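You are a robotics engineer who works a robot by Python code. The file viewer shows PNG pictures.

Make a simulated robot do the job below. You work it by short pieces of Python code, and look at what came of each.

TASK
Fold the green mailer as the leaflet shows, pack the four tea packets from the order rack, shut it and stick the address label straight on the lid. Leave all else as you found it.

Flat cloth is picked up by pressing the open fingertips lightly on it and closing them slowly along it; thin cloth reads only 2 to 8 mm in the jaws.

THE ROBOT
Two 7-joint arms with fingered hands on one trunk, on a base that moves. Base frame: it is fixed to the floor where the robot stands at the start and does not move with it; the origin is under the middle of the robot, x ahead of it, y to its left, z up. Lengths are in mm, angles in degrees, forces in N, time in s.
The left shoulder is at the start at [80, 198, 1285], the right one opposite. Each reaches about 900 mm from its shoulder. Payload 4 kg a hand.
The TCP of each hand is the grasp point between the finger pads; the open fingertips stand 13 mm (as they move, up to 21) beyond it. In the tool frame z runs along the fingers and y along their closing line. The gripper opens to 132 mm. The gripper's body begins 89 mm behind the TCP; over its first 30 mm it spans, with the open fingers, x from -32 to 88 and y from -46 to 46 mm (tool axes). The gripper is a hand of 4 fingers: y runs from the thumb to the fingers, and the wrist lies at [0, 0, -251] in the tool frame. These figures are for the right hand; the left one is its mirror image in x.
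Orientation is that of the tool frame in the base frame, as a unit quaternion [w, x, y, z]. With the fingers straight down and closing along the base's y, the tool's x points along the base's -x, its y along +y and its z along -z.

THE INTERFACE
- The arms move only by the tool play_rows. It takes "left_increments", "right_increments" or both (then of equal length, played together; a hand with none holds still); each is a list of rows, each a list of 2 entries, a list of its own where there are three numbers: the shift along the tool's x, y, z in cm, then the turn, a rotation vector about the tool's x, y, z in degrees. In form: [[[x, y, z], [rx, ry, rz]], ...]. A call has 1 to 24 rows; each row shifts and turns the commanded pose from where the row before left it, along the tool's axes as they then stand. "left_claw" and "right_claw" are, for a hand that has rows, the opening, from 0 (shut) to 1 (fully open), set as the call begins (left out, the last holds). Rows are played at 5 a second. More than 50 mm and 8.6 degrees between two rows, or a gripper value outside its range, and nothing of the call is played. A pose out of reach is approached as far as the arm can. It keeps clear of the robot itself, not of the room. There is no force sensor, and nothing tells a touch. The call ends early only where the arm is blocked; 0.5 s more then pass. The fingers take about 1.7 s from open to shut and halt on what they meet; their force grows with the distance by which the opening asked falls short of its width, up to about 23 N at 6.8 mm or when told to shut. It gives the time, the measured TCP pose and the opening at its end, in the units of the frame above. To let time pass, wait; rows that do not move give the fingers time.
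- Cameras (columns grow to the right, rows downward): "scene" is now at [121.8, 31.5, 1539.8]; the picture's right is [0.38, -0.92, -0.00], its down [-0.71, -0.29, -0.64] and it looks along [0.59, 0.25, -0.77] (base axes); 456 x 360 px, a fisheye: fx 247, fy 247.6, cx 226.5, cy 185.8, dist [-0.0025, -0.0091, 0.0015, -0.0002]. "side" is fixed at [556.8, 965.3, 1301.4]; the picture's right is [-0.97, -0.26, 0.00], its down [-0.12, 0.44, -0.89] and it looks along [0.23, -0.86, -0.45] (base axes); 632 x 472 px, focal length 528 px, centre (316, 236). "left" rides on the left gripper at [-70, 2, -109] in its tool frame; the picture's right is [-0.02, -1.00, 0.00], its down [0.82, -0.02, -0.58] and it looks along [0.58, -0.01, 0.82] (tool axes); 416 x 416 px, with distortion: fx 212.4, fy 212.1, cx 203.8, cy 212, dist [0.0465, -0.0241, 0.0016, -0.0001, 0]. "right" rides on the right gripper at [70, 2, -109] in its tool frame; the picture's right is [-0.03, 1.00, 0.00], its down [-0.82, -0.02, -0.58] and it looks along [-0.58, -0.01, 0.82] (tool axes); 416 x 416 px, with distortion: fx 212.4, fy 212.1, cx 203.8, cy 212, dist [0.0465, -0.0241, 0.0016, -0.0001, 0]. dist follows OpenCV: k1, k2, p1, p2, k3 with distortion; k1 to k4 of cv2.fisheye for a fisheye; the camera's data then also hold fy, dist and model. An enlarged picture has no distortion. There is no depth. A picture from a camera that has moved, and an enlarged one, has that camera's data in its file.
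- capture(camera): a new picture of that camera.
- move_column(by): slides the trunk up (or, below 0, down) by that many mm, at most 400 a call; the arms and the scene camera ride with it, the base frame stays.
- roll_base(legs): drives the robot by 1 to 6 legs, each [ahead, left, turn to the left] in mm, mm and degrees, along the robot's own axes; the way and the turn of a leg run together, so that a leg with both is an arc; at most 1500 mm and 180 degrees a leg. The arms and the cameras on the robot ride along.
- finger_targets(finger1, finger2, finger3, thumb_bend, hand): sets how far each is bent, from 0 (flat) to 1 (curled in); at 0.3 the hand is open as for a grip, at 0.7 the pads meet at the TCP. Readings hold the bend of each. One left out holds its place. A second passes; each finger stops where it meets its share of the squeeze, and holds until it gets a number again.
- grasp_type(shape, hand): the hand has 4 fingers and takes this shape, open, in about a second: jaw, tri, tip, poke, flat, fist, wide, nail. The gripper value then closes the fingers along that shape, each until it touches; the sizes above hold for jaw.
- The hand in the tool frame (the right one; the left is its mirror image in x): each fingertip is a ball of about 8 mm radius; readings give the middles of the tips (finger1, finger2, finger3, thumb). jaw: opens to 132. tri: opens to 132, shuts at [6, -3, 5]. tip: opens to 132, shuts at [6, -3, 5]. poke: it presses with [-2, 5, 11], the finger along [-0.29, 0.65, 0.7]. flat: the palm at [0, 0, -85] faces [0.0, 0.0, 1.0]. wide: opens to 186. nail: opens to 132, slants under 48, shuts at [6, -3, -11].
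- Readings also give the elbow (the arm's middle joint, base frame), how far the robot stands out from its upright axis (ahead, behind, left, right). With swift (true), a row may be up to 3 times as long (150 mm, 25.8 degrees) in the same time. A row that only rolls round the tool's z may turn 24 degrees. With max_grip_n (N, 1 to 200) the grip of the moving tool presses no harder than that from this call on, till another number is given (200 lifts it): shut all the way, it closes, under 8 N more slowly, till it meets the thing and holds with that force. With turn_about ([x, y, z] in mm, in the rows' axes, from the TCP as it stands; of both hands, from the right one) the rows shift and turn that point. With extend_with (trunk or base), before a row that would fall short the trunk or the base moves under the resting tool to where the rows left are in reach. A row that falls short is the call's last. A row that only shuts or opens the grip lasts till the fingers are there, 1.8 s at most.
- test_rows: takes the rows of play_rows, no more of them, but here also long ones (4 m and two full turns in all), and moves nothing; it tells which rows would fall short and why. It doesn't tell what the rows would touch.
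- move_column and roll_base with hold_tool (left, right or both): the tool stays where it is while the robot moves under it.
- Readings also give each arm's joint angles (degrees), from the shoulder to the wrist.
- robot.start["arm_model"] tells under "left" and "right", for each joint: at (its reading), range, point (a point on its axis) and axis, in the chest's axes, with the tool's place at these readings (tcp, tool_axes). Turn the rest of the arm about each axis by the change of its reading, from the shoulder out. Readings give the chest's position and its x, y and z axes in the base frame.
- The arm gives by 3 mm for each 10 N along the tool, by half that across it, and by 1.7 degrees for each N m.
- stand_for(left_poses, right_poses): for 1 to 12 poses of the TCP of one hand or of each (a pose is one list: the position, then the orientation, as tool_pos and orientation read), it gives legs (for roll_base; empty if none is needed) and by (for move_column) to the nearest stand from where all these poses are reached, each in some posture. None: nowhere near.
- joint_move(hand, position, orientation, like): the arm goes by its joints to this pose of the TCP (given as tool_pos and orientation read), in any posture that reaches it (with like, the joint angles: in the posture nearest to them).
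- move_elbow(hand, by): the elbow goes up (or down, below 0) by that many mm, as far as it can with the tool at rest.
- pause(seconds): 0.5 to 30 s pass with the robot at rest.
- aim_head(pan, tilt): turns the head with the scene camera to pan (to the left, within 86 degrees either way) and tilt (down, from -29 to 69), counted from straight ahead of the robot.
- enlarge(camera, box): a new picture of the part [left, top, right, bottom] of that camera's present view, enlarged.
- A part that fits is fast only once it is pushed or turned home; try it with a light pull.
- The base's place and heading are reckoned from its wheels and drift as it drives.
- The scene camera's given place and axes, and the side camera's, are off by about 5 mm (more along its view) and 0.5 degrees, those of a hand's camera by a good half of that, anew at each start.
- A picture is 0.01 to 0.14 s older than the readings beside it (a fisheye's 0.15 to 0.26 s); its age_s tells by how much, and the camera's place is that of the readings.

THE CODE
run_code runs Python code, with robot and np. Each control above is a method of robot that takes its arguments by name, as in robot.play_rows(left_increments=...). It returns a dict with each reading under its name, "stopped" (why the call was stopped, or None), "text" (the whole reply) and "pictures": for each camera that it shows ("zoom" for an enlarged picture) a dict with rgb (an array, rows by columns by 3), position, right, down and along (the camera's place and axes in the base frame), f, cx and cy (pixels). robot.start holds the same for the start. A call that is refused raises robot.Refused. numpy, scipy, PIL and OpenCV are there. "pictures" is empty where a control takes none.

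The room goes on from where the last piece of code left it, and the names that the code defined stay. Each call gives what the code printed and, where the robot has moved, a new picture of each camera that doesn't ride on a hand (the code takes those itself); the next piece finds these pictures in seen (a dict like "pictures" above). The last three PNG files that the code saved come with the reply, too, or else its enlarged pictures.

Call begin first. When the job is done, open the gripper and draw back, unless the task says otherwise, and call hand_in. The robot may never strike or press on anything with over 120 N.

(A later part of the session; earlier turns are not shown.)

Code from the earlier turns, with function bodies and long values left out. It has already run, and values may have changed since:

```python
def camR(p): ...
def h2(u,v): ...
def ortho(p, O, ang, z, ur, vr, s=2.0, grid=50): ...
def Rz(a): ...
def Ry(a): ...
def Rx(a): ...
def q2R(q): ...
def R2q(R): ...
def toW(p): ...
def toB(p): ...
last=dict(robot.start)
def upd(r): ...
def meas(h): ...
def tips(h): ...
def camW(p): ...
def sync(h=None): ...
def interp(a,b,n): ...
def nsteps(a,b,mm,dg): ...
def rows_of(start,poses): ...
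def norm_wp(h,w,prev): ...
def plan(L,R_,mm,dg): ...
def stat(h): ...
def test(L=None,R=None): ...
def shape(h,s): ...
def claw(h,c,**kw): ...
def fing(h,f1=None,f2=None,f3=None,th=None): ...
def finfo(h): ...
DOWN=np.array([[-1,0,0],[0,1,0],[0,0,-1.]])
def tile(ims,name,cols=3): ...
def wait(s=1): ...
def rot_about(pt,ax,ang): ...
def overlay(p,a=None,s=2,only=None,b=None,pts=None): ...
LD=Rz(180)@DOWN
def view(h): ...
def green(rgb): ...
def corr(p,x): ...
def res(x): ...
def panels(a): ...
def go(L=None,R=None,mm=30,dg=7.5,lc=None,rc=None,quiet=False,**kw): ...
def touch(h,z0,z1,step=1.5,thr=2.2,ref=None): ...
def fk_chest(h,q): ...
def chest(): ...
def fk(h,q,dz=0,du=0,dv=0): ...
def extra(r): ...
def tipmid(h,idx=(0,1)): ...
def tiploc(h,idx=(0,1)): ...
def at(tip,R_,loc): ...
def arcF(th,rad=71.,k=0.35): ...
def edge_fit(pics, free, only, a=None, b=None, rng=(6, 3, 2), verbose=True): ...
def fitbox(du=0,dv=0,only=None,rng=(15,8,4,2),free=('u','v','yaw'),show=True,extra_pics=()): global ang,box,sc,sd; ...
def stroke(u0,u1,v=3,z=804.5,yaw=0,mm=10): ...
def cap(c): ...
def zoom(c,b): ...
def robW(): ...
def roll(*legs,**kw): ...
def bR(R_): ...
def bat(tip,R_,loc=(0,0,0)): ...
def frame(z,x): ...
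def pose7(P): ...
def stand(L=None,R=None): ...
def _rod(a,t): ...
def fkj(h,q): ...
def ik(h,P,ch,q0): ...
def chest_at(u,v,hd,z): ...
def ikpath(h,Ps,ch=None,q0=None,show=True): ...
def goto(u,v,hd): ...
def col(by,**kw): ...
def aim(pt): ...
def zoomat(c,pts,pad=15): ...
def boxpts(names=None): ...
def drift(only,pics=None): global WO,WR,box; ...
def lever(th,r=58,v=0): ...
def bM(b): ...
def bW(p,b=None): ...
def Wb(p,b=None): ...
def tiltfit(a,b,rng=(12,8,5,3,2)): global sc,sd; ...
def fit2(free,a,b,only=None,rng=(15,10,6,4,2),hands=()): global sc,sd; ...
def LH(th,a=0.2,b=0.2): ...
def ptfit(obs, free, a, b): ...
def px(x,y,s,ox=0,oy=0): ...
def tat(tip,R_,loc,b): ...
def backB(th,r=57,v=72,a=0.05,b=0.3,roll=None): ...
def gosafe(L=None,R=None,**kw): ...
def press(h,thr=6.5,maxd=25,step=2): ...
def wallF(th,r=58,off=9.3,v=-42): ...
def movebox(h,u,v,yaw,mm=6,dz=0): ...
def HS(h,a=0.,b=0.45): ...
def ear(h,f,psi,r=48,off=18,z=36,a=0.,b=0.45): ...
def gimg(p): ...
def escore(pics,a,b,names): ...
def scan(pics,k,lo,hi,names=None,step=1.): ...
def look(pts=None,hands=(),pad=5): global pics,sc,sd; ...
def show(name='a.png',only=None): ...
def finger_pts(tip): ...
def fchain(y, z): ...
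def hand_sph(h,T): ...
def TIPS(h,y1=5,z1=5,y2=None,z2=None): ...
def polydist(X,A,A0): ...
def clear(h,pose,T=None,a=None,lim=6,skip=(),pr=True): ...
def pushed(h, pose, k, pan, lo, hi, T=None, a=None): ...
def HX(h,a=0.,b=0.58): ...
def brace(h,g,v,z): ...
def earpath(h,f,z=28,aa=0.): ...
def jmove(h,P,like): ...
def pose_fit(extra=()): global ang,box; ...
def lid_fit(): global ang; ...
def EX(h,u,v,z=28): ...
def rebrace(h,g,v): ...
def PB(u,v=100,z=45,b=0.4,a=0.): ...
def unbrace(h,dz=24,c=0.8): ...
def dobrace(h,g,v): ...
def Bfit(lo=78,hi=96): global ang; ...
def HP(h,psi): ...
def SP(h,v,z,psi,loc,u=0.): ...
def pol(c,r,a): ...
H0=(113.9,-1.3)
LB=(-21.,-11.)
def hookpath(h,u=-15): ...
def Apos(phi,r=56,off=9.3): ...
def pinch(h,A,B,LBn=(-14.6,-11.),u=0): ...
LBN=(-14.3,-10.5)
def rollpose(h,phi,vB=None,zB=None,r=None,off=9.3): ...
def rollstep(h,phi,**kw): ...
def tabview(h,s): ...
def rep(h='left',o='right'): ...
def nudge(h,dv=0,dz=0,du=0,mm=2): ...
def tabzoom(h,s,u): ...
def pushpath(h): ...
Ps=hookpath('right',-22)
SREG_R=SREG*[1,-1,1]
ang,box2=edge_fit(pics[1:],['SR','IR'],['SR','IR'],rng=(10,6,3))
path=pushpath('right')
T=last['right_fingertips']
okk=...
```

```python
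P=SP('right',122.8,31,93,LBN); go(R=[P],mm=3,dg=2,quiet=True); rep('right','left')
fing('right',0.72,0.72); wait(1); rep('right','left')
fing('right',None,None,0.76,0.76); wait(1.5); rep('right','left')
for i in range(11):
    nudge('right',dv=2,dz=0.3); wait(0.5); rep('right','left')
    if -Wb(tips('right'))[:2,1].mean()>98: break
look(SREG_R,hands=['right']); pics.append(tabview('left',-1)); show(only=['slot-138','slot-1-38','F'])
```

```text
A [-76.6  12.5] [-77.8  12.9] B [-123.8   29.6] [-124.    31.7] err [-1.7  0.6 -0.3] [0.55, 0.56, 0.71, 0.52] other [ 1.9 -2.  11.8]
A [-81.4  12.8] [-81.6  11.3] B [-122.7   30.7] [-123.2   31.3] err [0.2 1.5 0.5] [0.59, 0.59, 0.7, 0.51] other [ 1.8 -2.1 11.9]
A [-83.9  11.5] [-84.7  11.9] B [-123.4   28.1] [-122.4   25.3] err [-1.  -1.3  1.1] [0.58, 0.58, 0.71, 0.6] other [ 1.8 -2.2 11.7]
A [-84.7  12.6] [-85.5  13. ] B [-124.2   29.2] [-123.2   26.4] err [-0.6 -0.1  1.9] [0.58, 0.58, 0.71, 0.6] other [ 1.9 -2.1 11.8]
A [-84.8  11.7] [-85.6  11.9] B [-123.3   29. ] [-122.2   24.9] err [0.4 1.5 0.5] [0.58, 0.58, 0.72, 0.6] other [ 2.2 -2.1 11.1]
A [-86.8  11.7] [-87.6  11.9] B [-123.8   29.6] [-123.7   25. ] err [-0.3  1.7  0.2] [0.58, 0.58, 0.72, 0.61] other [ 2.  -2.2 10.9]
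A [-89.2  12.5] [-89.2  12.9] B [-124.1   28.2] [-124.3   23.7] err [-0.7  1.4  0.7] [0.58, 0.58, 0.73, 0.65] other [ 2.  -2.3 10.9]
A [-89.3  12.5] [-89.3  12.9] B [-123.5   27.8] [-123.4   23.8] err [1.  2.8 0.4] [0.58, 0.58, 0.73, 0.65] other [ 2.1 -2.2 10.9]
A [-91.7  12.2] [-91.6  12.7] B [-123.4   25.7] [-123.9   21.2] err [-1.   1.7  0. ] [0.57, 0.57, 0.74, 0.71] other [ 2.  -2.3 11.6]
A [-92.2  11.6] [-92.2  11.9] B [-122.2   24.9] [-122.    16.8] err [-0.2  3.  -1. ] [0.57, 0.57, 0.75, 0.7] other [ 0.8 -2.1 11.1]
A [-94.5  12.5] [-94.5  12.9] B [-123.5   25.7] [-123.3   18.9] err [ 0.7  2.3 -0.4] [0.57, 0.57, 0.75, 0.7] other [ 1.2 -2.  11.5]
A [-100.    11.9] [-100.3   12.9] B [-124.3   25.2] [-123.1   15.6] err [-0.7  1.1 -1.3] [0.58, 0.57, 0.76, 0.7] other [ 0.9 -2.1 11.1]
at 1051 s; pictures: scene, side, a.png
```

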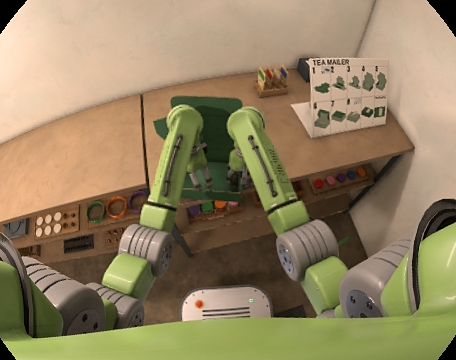

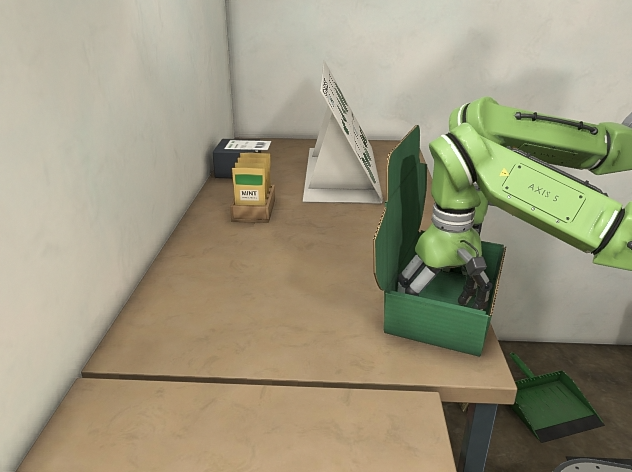

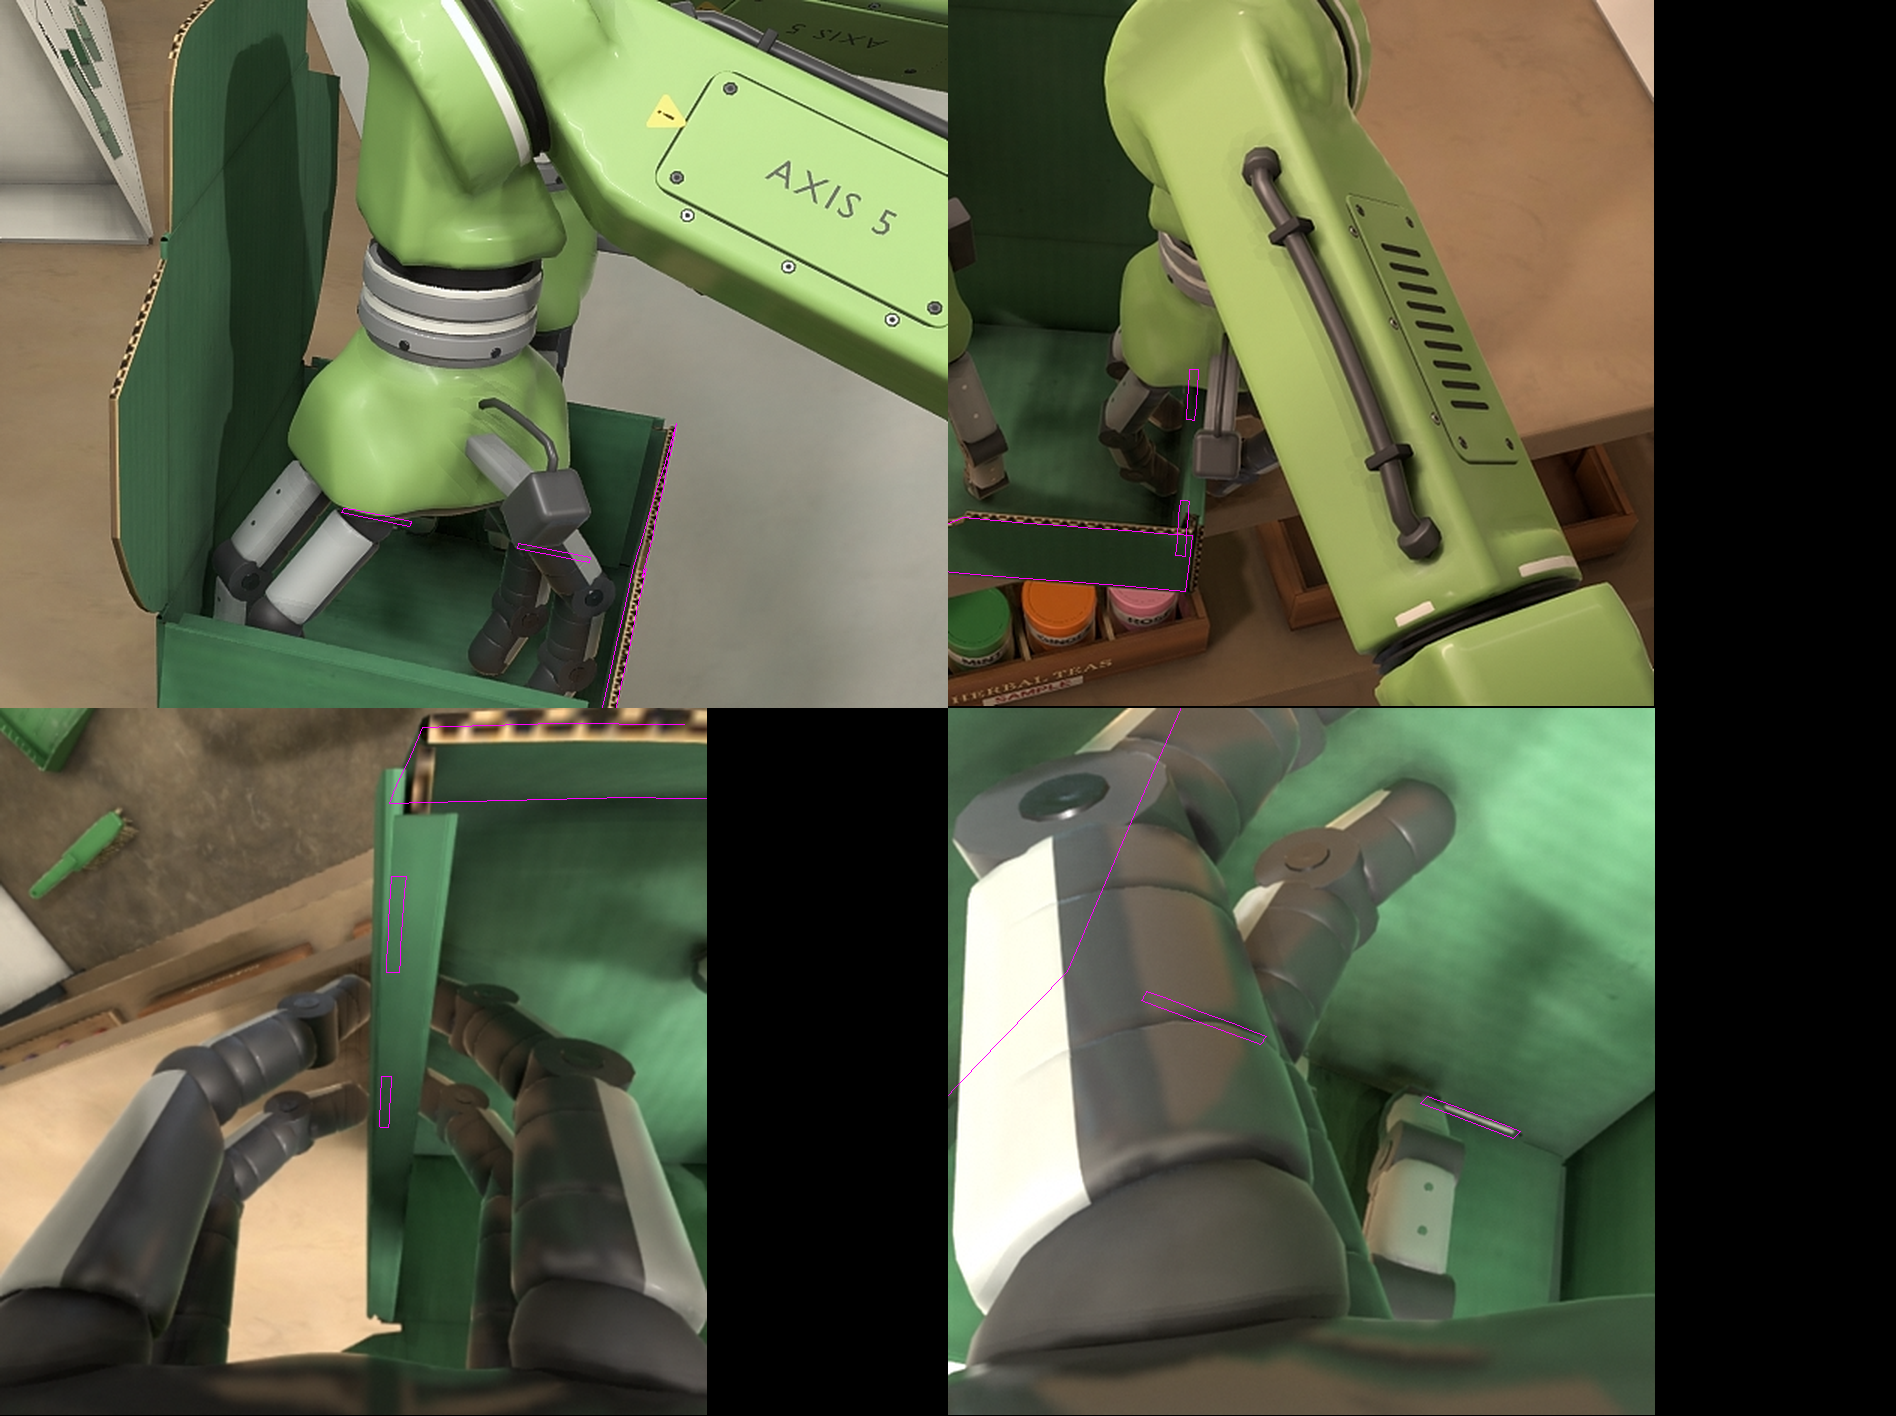

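```python
nudge('right',dv=2); wait(0.5); rep('right','left')
nudge('right',dv=-3)
fing('right',0.48,0.48,0.55,0.55); wait(1.5); rep('right','left')
nudge('right',dz=85,mm=10); sync('right'); wait(1)
go(R=[SP('right',80,105,98,(0,5))],mm=10)
z3=tabzoom('left',-1,38); z4=tabzoom('right',-1,-38); z5=cap('right'); z6=zoomat('side',bW([[-70,-108,0],[70,-108,0],[-70,-108,75],[70,-108,75]]),5)
tile([overlay(z,s=900/z['rgb'].shape[1],only=[]) for z in (z3,z4,z5,z6)],'a.png',2)
```

```text
A [-101.    13.3] [-100.8   14.3] B [-123.1   27. ] [-123.6   17.5] err [0.  2.4 0.1] [0.58, 0.57, 0.77, 0.7] other [ 1.1 -2.1 11.1]
A [-82.   13.4] [-82.3  14.8] B [-159.   18.] [-158.1   16.5] err [-0.5  0.3 -1.2] [0.48, 0.48, 0.55, 0.56] other [ 1.  -2.  11.5]
right p [-164.4  -80.7  914.9] err [1.4 1.2 2.4] rot [-0.1  0.1 -0.1] open 61.5 t 1060.7
at 1061 s; pictures: scene, side, a.png
```

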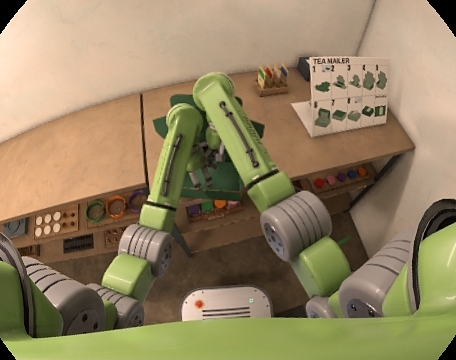

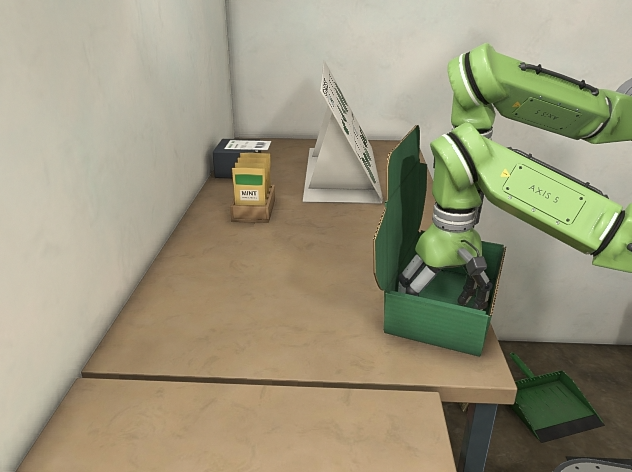

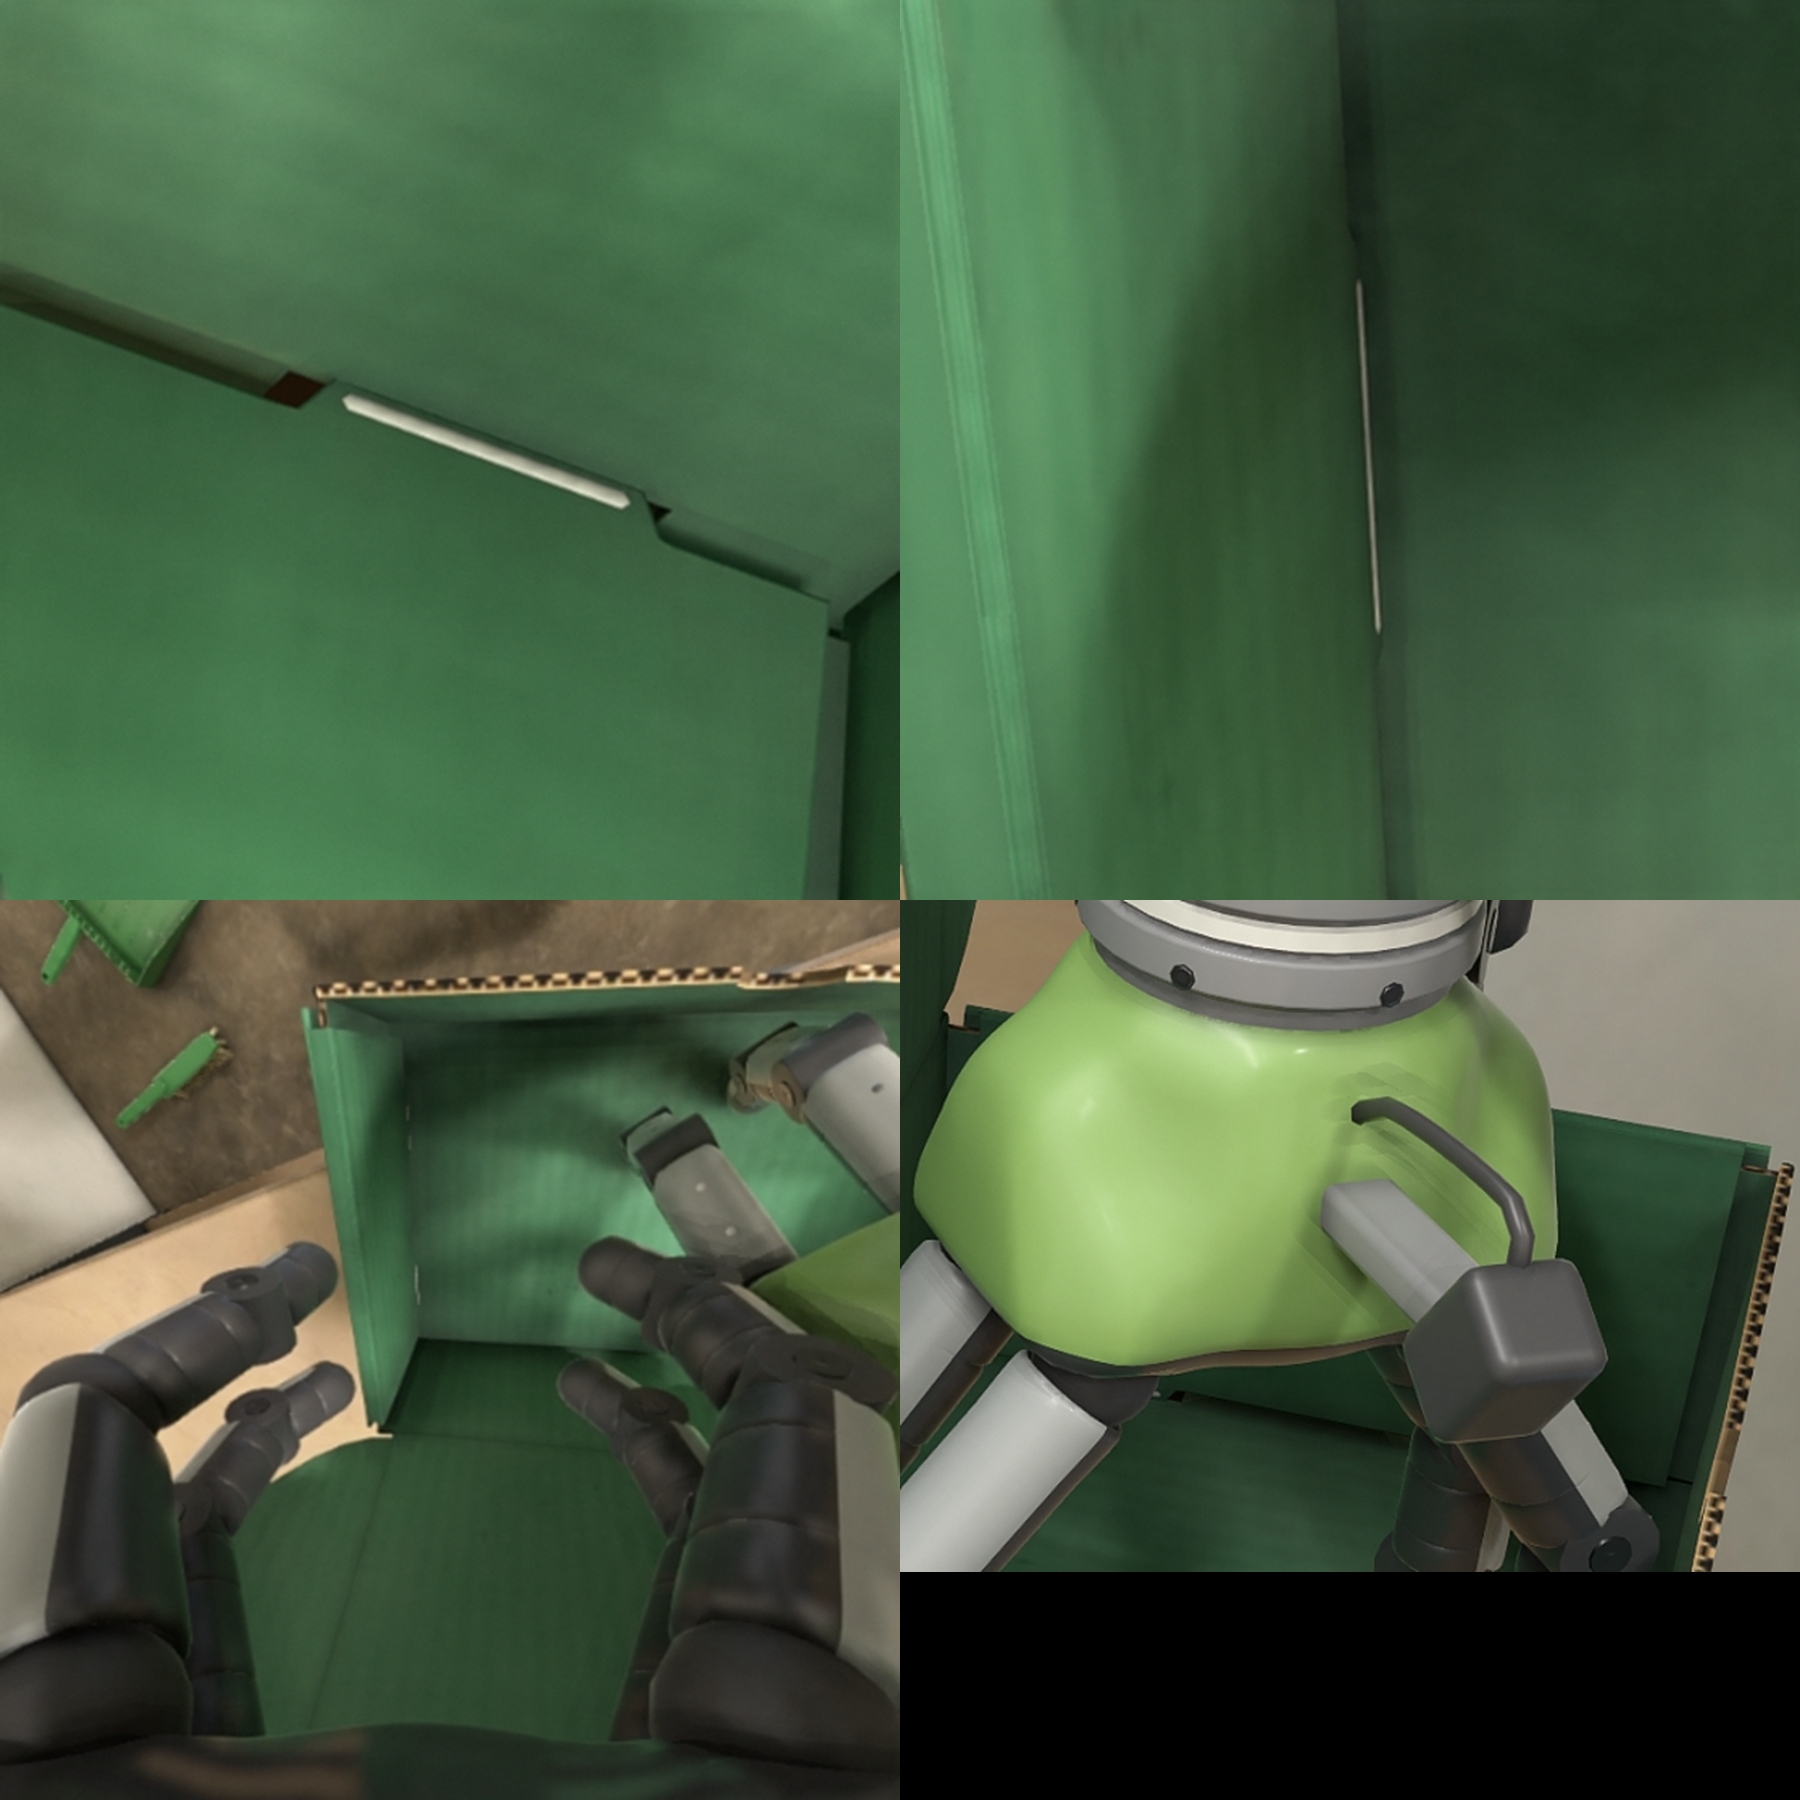

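```python
go(R=[SP('right',127,110,90,(0,5))],mm=15,quiet=True); shape('right','jaw'); claw('right',0.0); wait(1.5); sync('right')
def spine(h,z,u=10,v=109.5):
    s=1 if h=='left' else -1; R_=Rz(-s*90)@(LD if h=='left' else DOWN)
    return bat([u,s*(v+18),z],R_,[0,0,5])
clear('right',spine('right',84),lim=15)
gosafe(R=[spine('right',105),spine('right',92)],mm=15,dg=7); sync('right'); print(Wb(tips('right')))
go(R=[spine('right',88)],quiet=True); press('right',7,maxd=18,step=1.5); print(Wb(tips('right'))); wait(1)
z1=tabzoom('left',-1,38); z2=cap('right')
nudge('right',dz=25,mm=6); sync('right'); wait(0.5)
z3=tabzoom('left',-1,38); z4=zoomat('scene',bW([[-70,-108,0],[70,-108,0],[-70,-108,75],[70,-108,75]]),15)
tile([overlay(z,s=900/z['rgb'].shape[1],only=[]) for z in (z1,z2,z3,z4)],'a.png',2)
```

```text
eBR 14.4 f3distTIP [  25. -111.   63.] [ 0.4 -0.1 -0.9]; SR 4.3 f2distTIP [   5. -114.   71.] [ 0.  -0.3 -1. ]; IR 2.9 f2distTIP [   5. -108.   72.] [-0.   0.2 -1. ]
right p [-174.2 -130.3  900. ] err [-1.5  0.4  0.5] rot [-0.2  0.1  0.3] open 0.2 t 1073.0
[[   3.9 -145.3   92.6]
 [   3.5 -110.2   92.7]
 [  14.2 -109.5   92.9]
 [  14.2 -147.6   92.4]]
[(894.0, -0.3), (892.5, -1.2), (891.0, 0.9), (889.5, 0.0), (888.0, 1.3), (886.5, 2.8), (885.0, 4.1), (883.5, 5.5), (882.0, 7.2)]
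[[   5.9 -144.6   81.5]
 [   7.1 -108.9   82.2]
 [  15.7 -108.1   83.6]
 [  16.2 -147.    81.4]]
at 1082 s; pictures: scene, side, a.png
```

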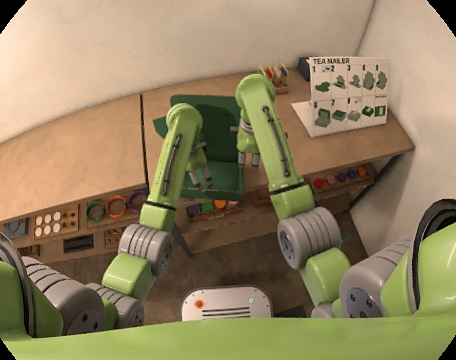

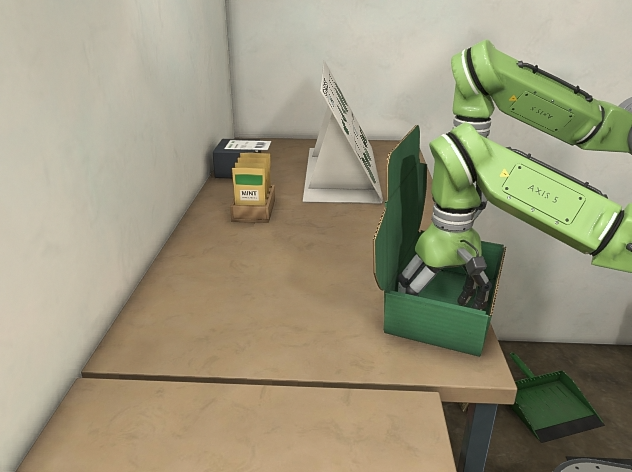

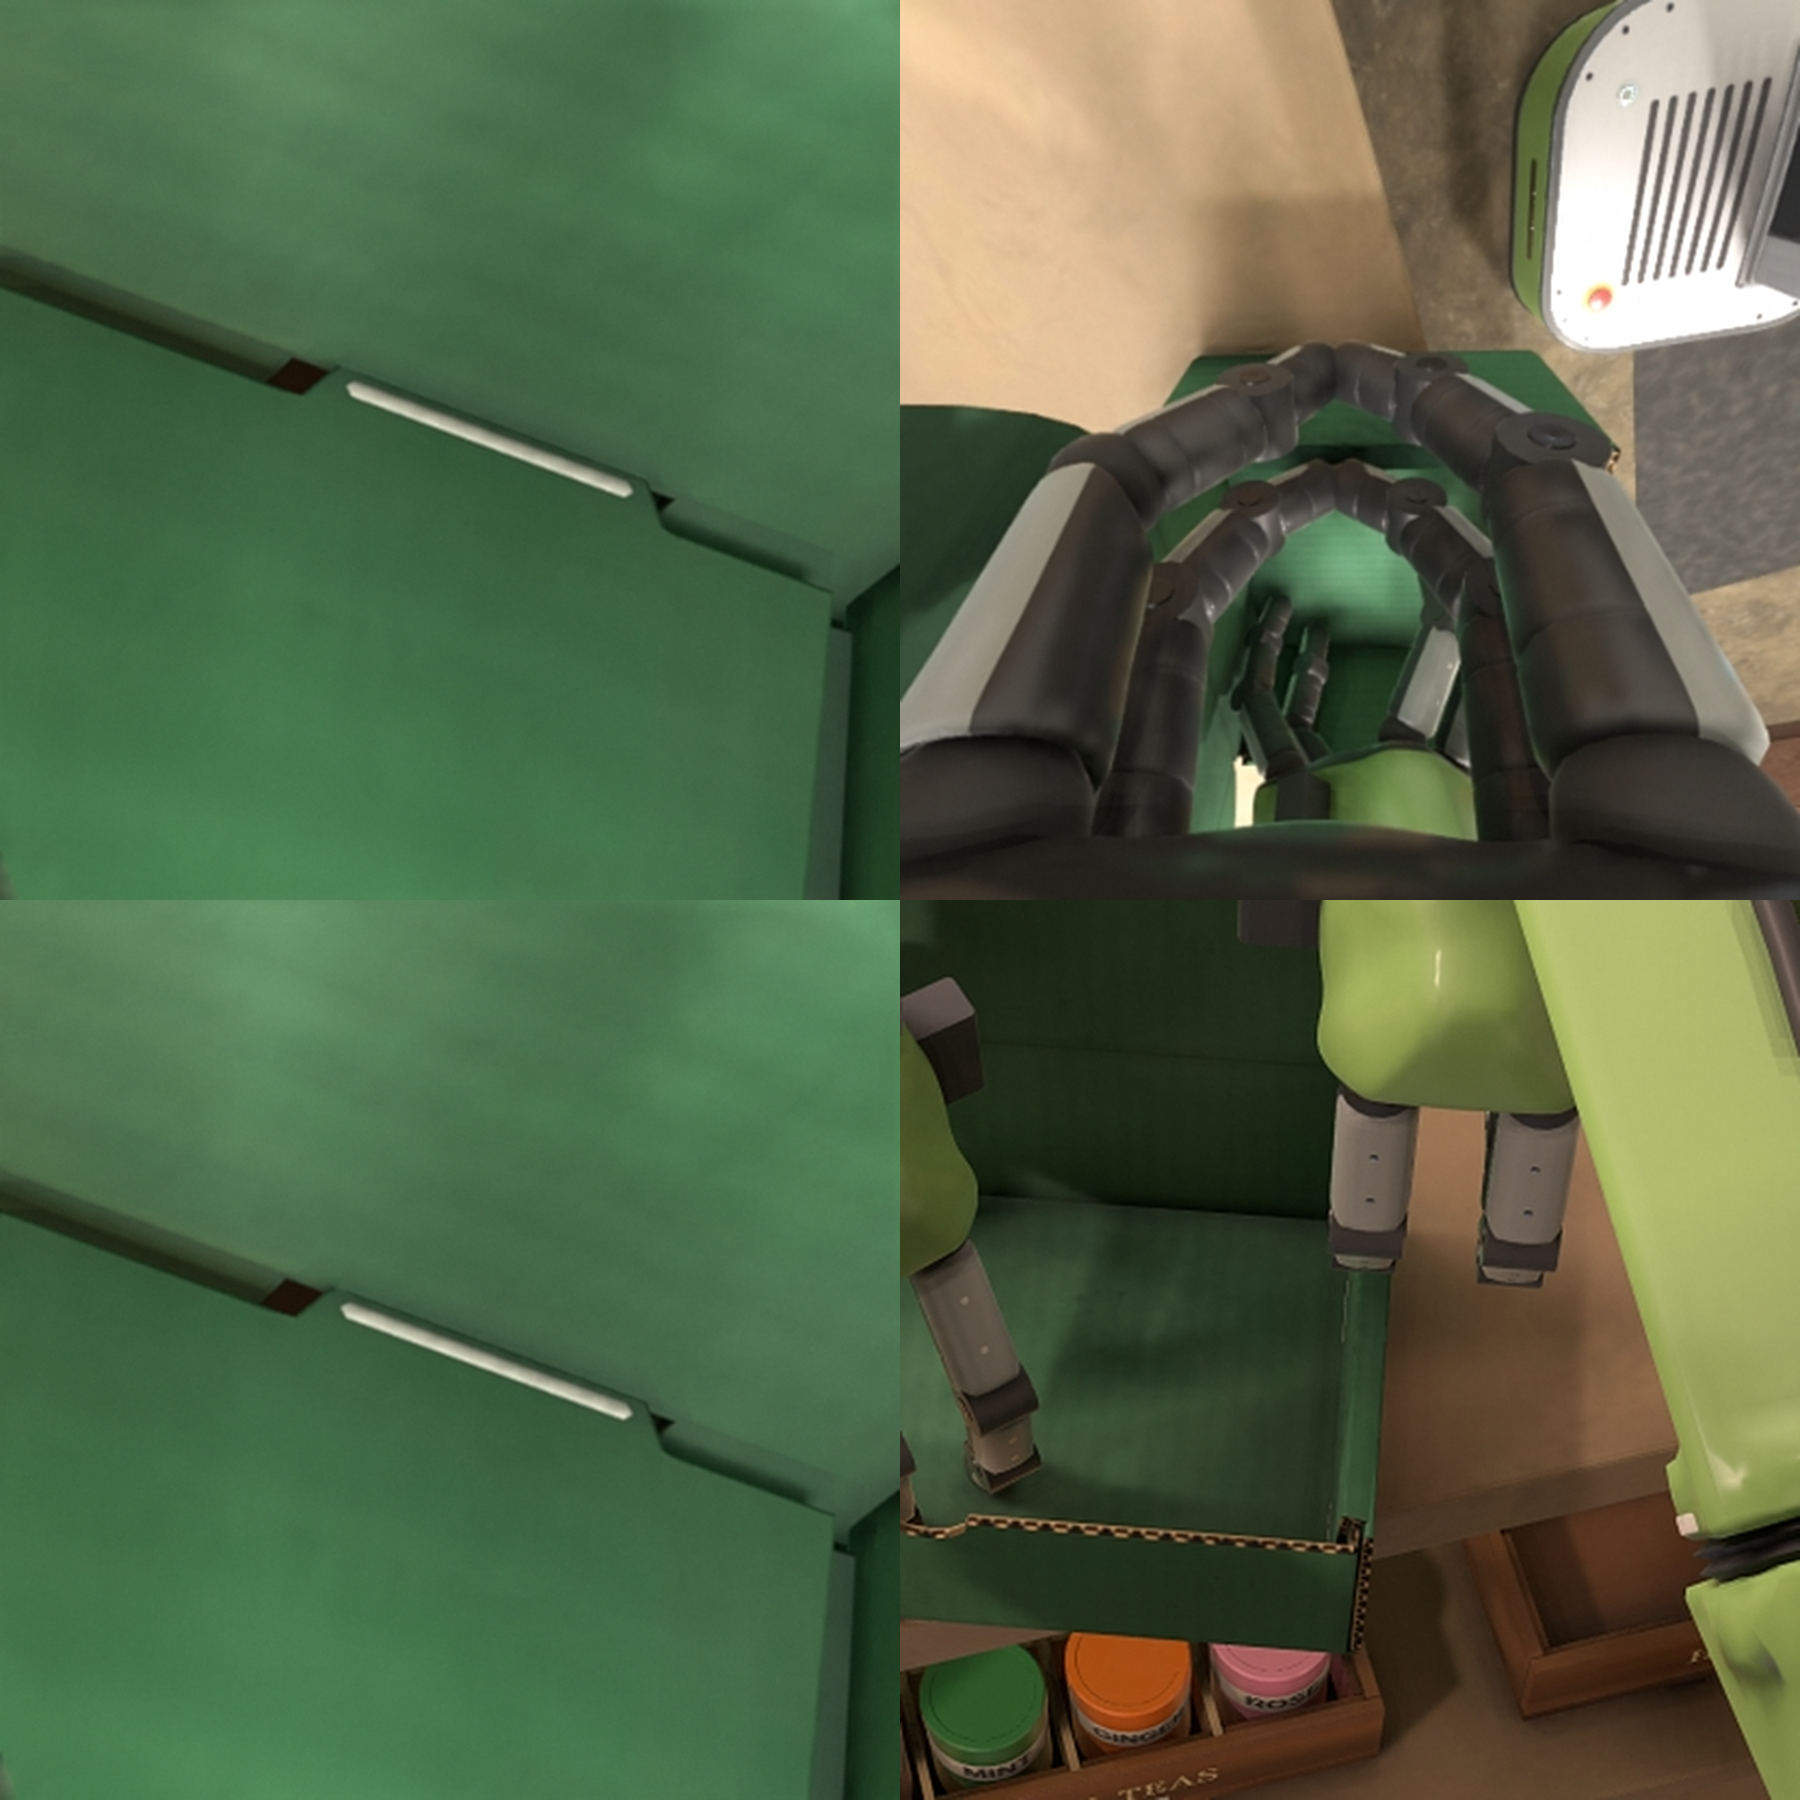

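```python
gosafe(R=[spine('right',110),SP('right',112,110,90,(0,5))],mm=15,dg=7,rc=0.35); wait(1); sync('right')
go(R=[SP('right',112,22,90,(0,5))],mm=10)
claw('right',0.0); wait(1.5); finfo('right'); rep('right','left')
z1=tabzoom('left',-1,38)
nudge('right',dz=-8,mm=1.5); wait(1); rep('right','left')
z2=tabzoom('left',-1,38)
claw('right',0.3); wait(1.5)
z3=tabzoom('left',-1,38); z4=zoomat('side',bW([[-70,-108,0],[70,-108,0],[-70,-108,75],[70,-108,75]]),5)
tile([overlay(z,s=900/z['rgb'].shape[1],only=[]) for z in (z1,z2,z3,z4)],'a.png',2)
```

```text
right p [-177.4 -112.6  916.9] err [-0.5  0.1 -0.6] rot [-0.   0.  -0.2] open 45.4 t 1085.5
right p [-177.3 -113.5  829.7] err [-0.3 -0.8  0.2] rot [-0.   0.  -0.1] open 45.4 t 1088.8
right jaw 4.6 [0.7, 0.69, 0.69, 0.68] [[17.3, 10.1, 4.2], [-18.1, 8.3, 4.7], [-17.4, -9.3, 5.2], [19.0, -8.6, 5.5]]
A [-102.8   22.6] [-104.6   22.1] B [-122.2   21.6] [-121.5   21.3] err [-0.6 -0.7 -0.2] [0.7, 0.69, 0.69, 0.68] other [ 1.6 -2.  11.4]
A [-102.6   21.1] [-104.2   20.8] B [-121.8   20.3] [-121.3   19.8] err [ 1.5 -1.2  6.4] [0.7, 0.69, 0.7, 0.68] other [ 1.2 -2.1 11.5]
at 1099 s; pictures: scene, side, a.png
```

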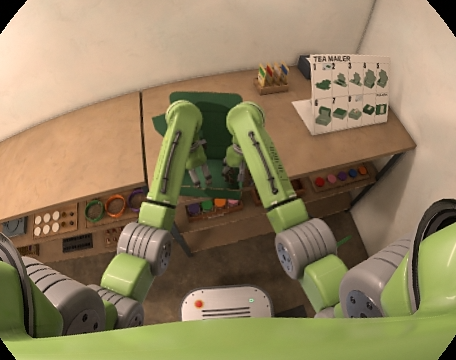

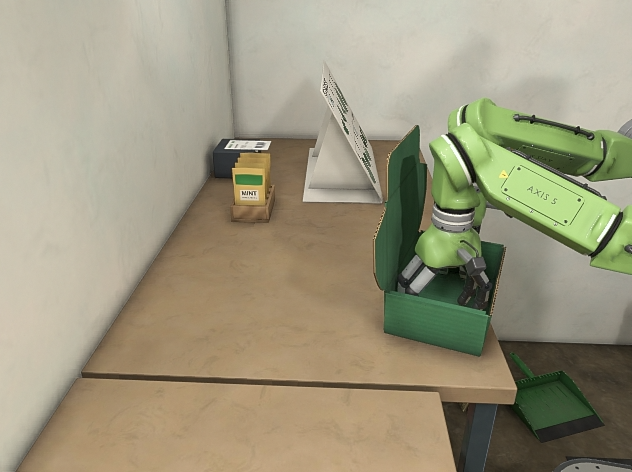

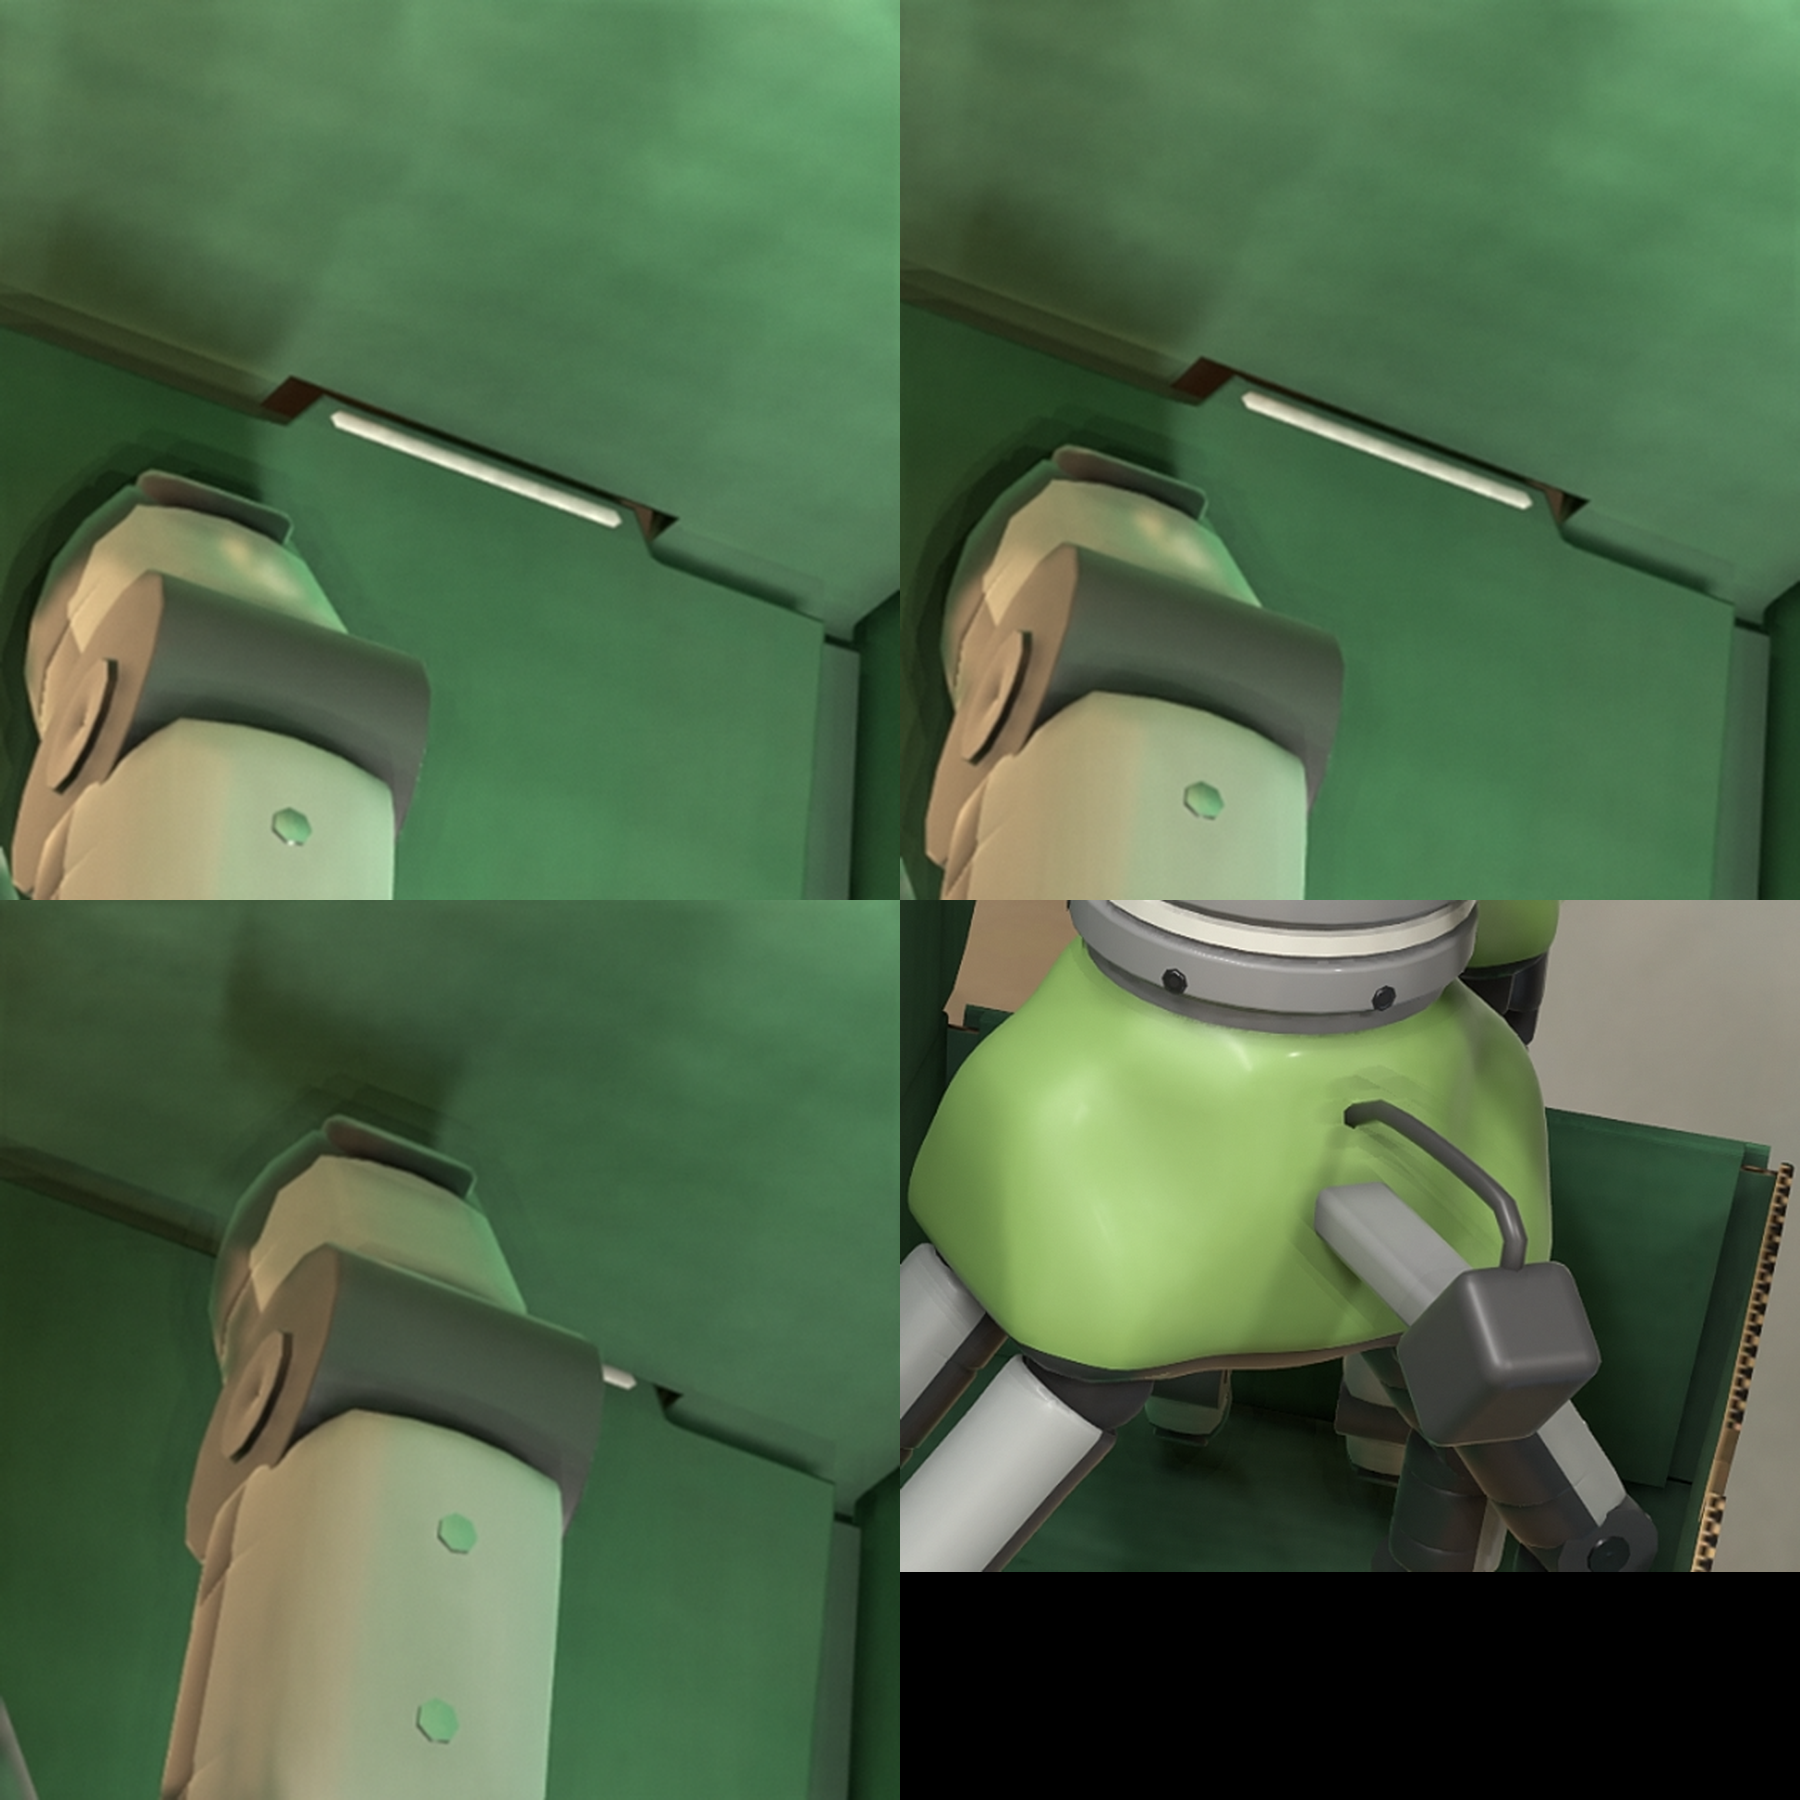

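```python
sync('right'); nudge('right',dz=85,mm=12); sync('right'); wait(1)
z3=zoomat('left',bW([[20,-102,-3],[56,-102,-3],[20,-110,6],[56,-110,6]]),3)
z4=zoomat('side',bW([[-58,-102,-3],[-20,-102,-3],[-58,-110,6],[-20,-110,6]]),30)
z5=zoomat('left',bW([[-56,102,-3],[-20,102,-3],[-56,110,6],[-20,110,6]]),3)
z6=zoomat('left',bW([[56,102,-3],[20,102,-3],[56,110,6],[20,110,6]]),3)
tile([overlay(z,s=900/z['rgb'].shape[1],only=[]) for z in (z3,z4,z5,z6)],'a.png',2)
```

```text
at 1102 s; pictures: scene, side, a.png
```

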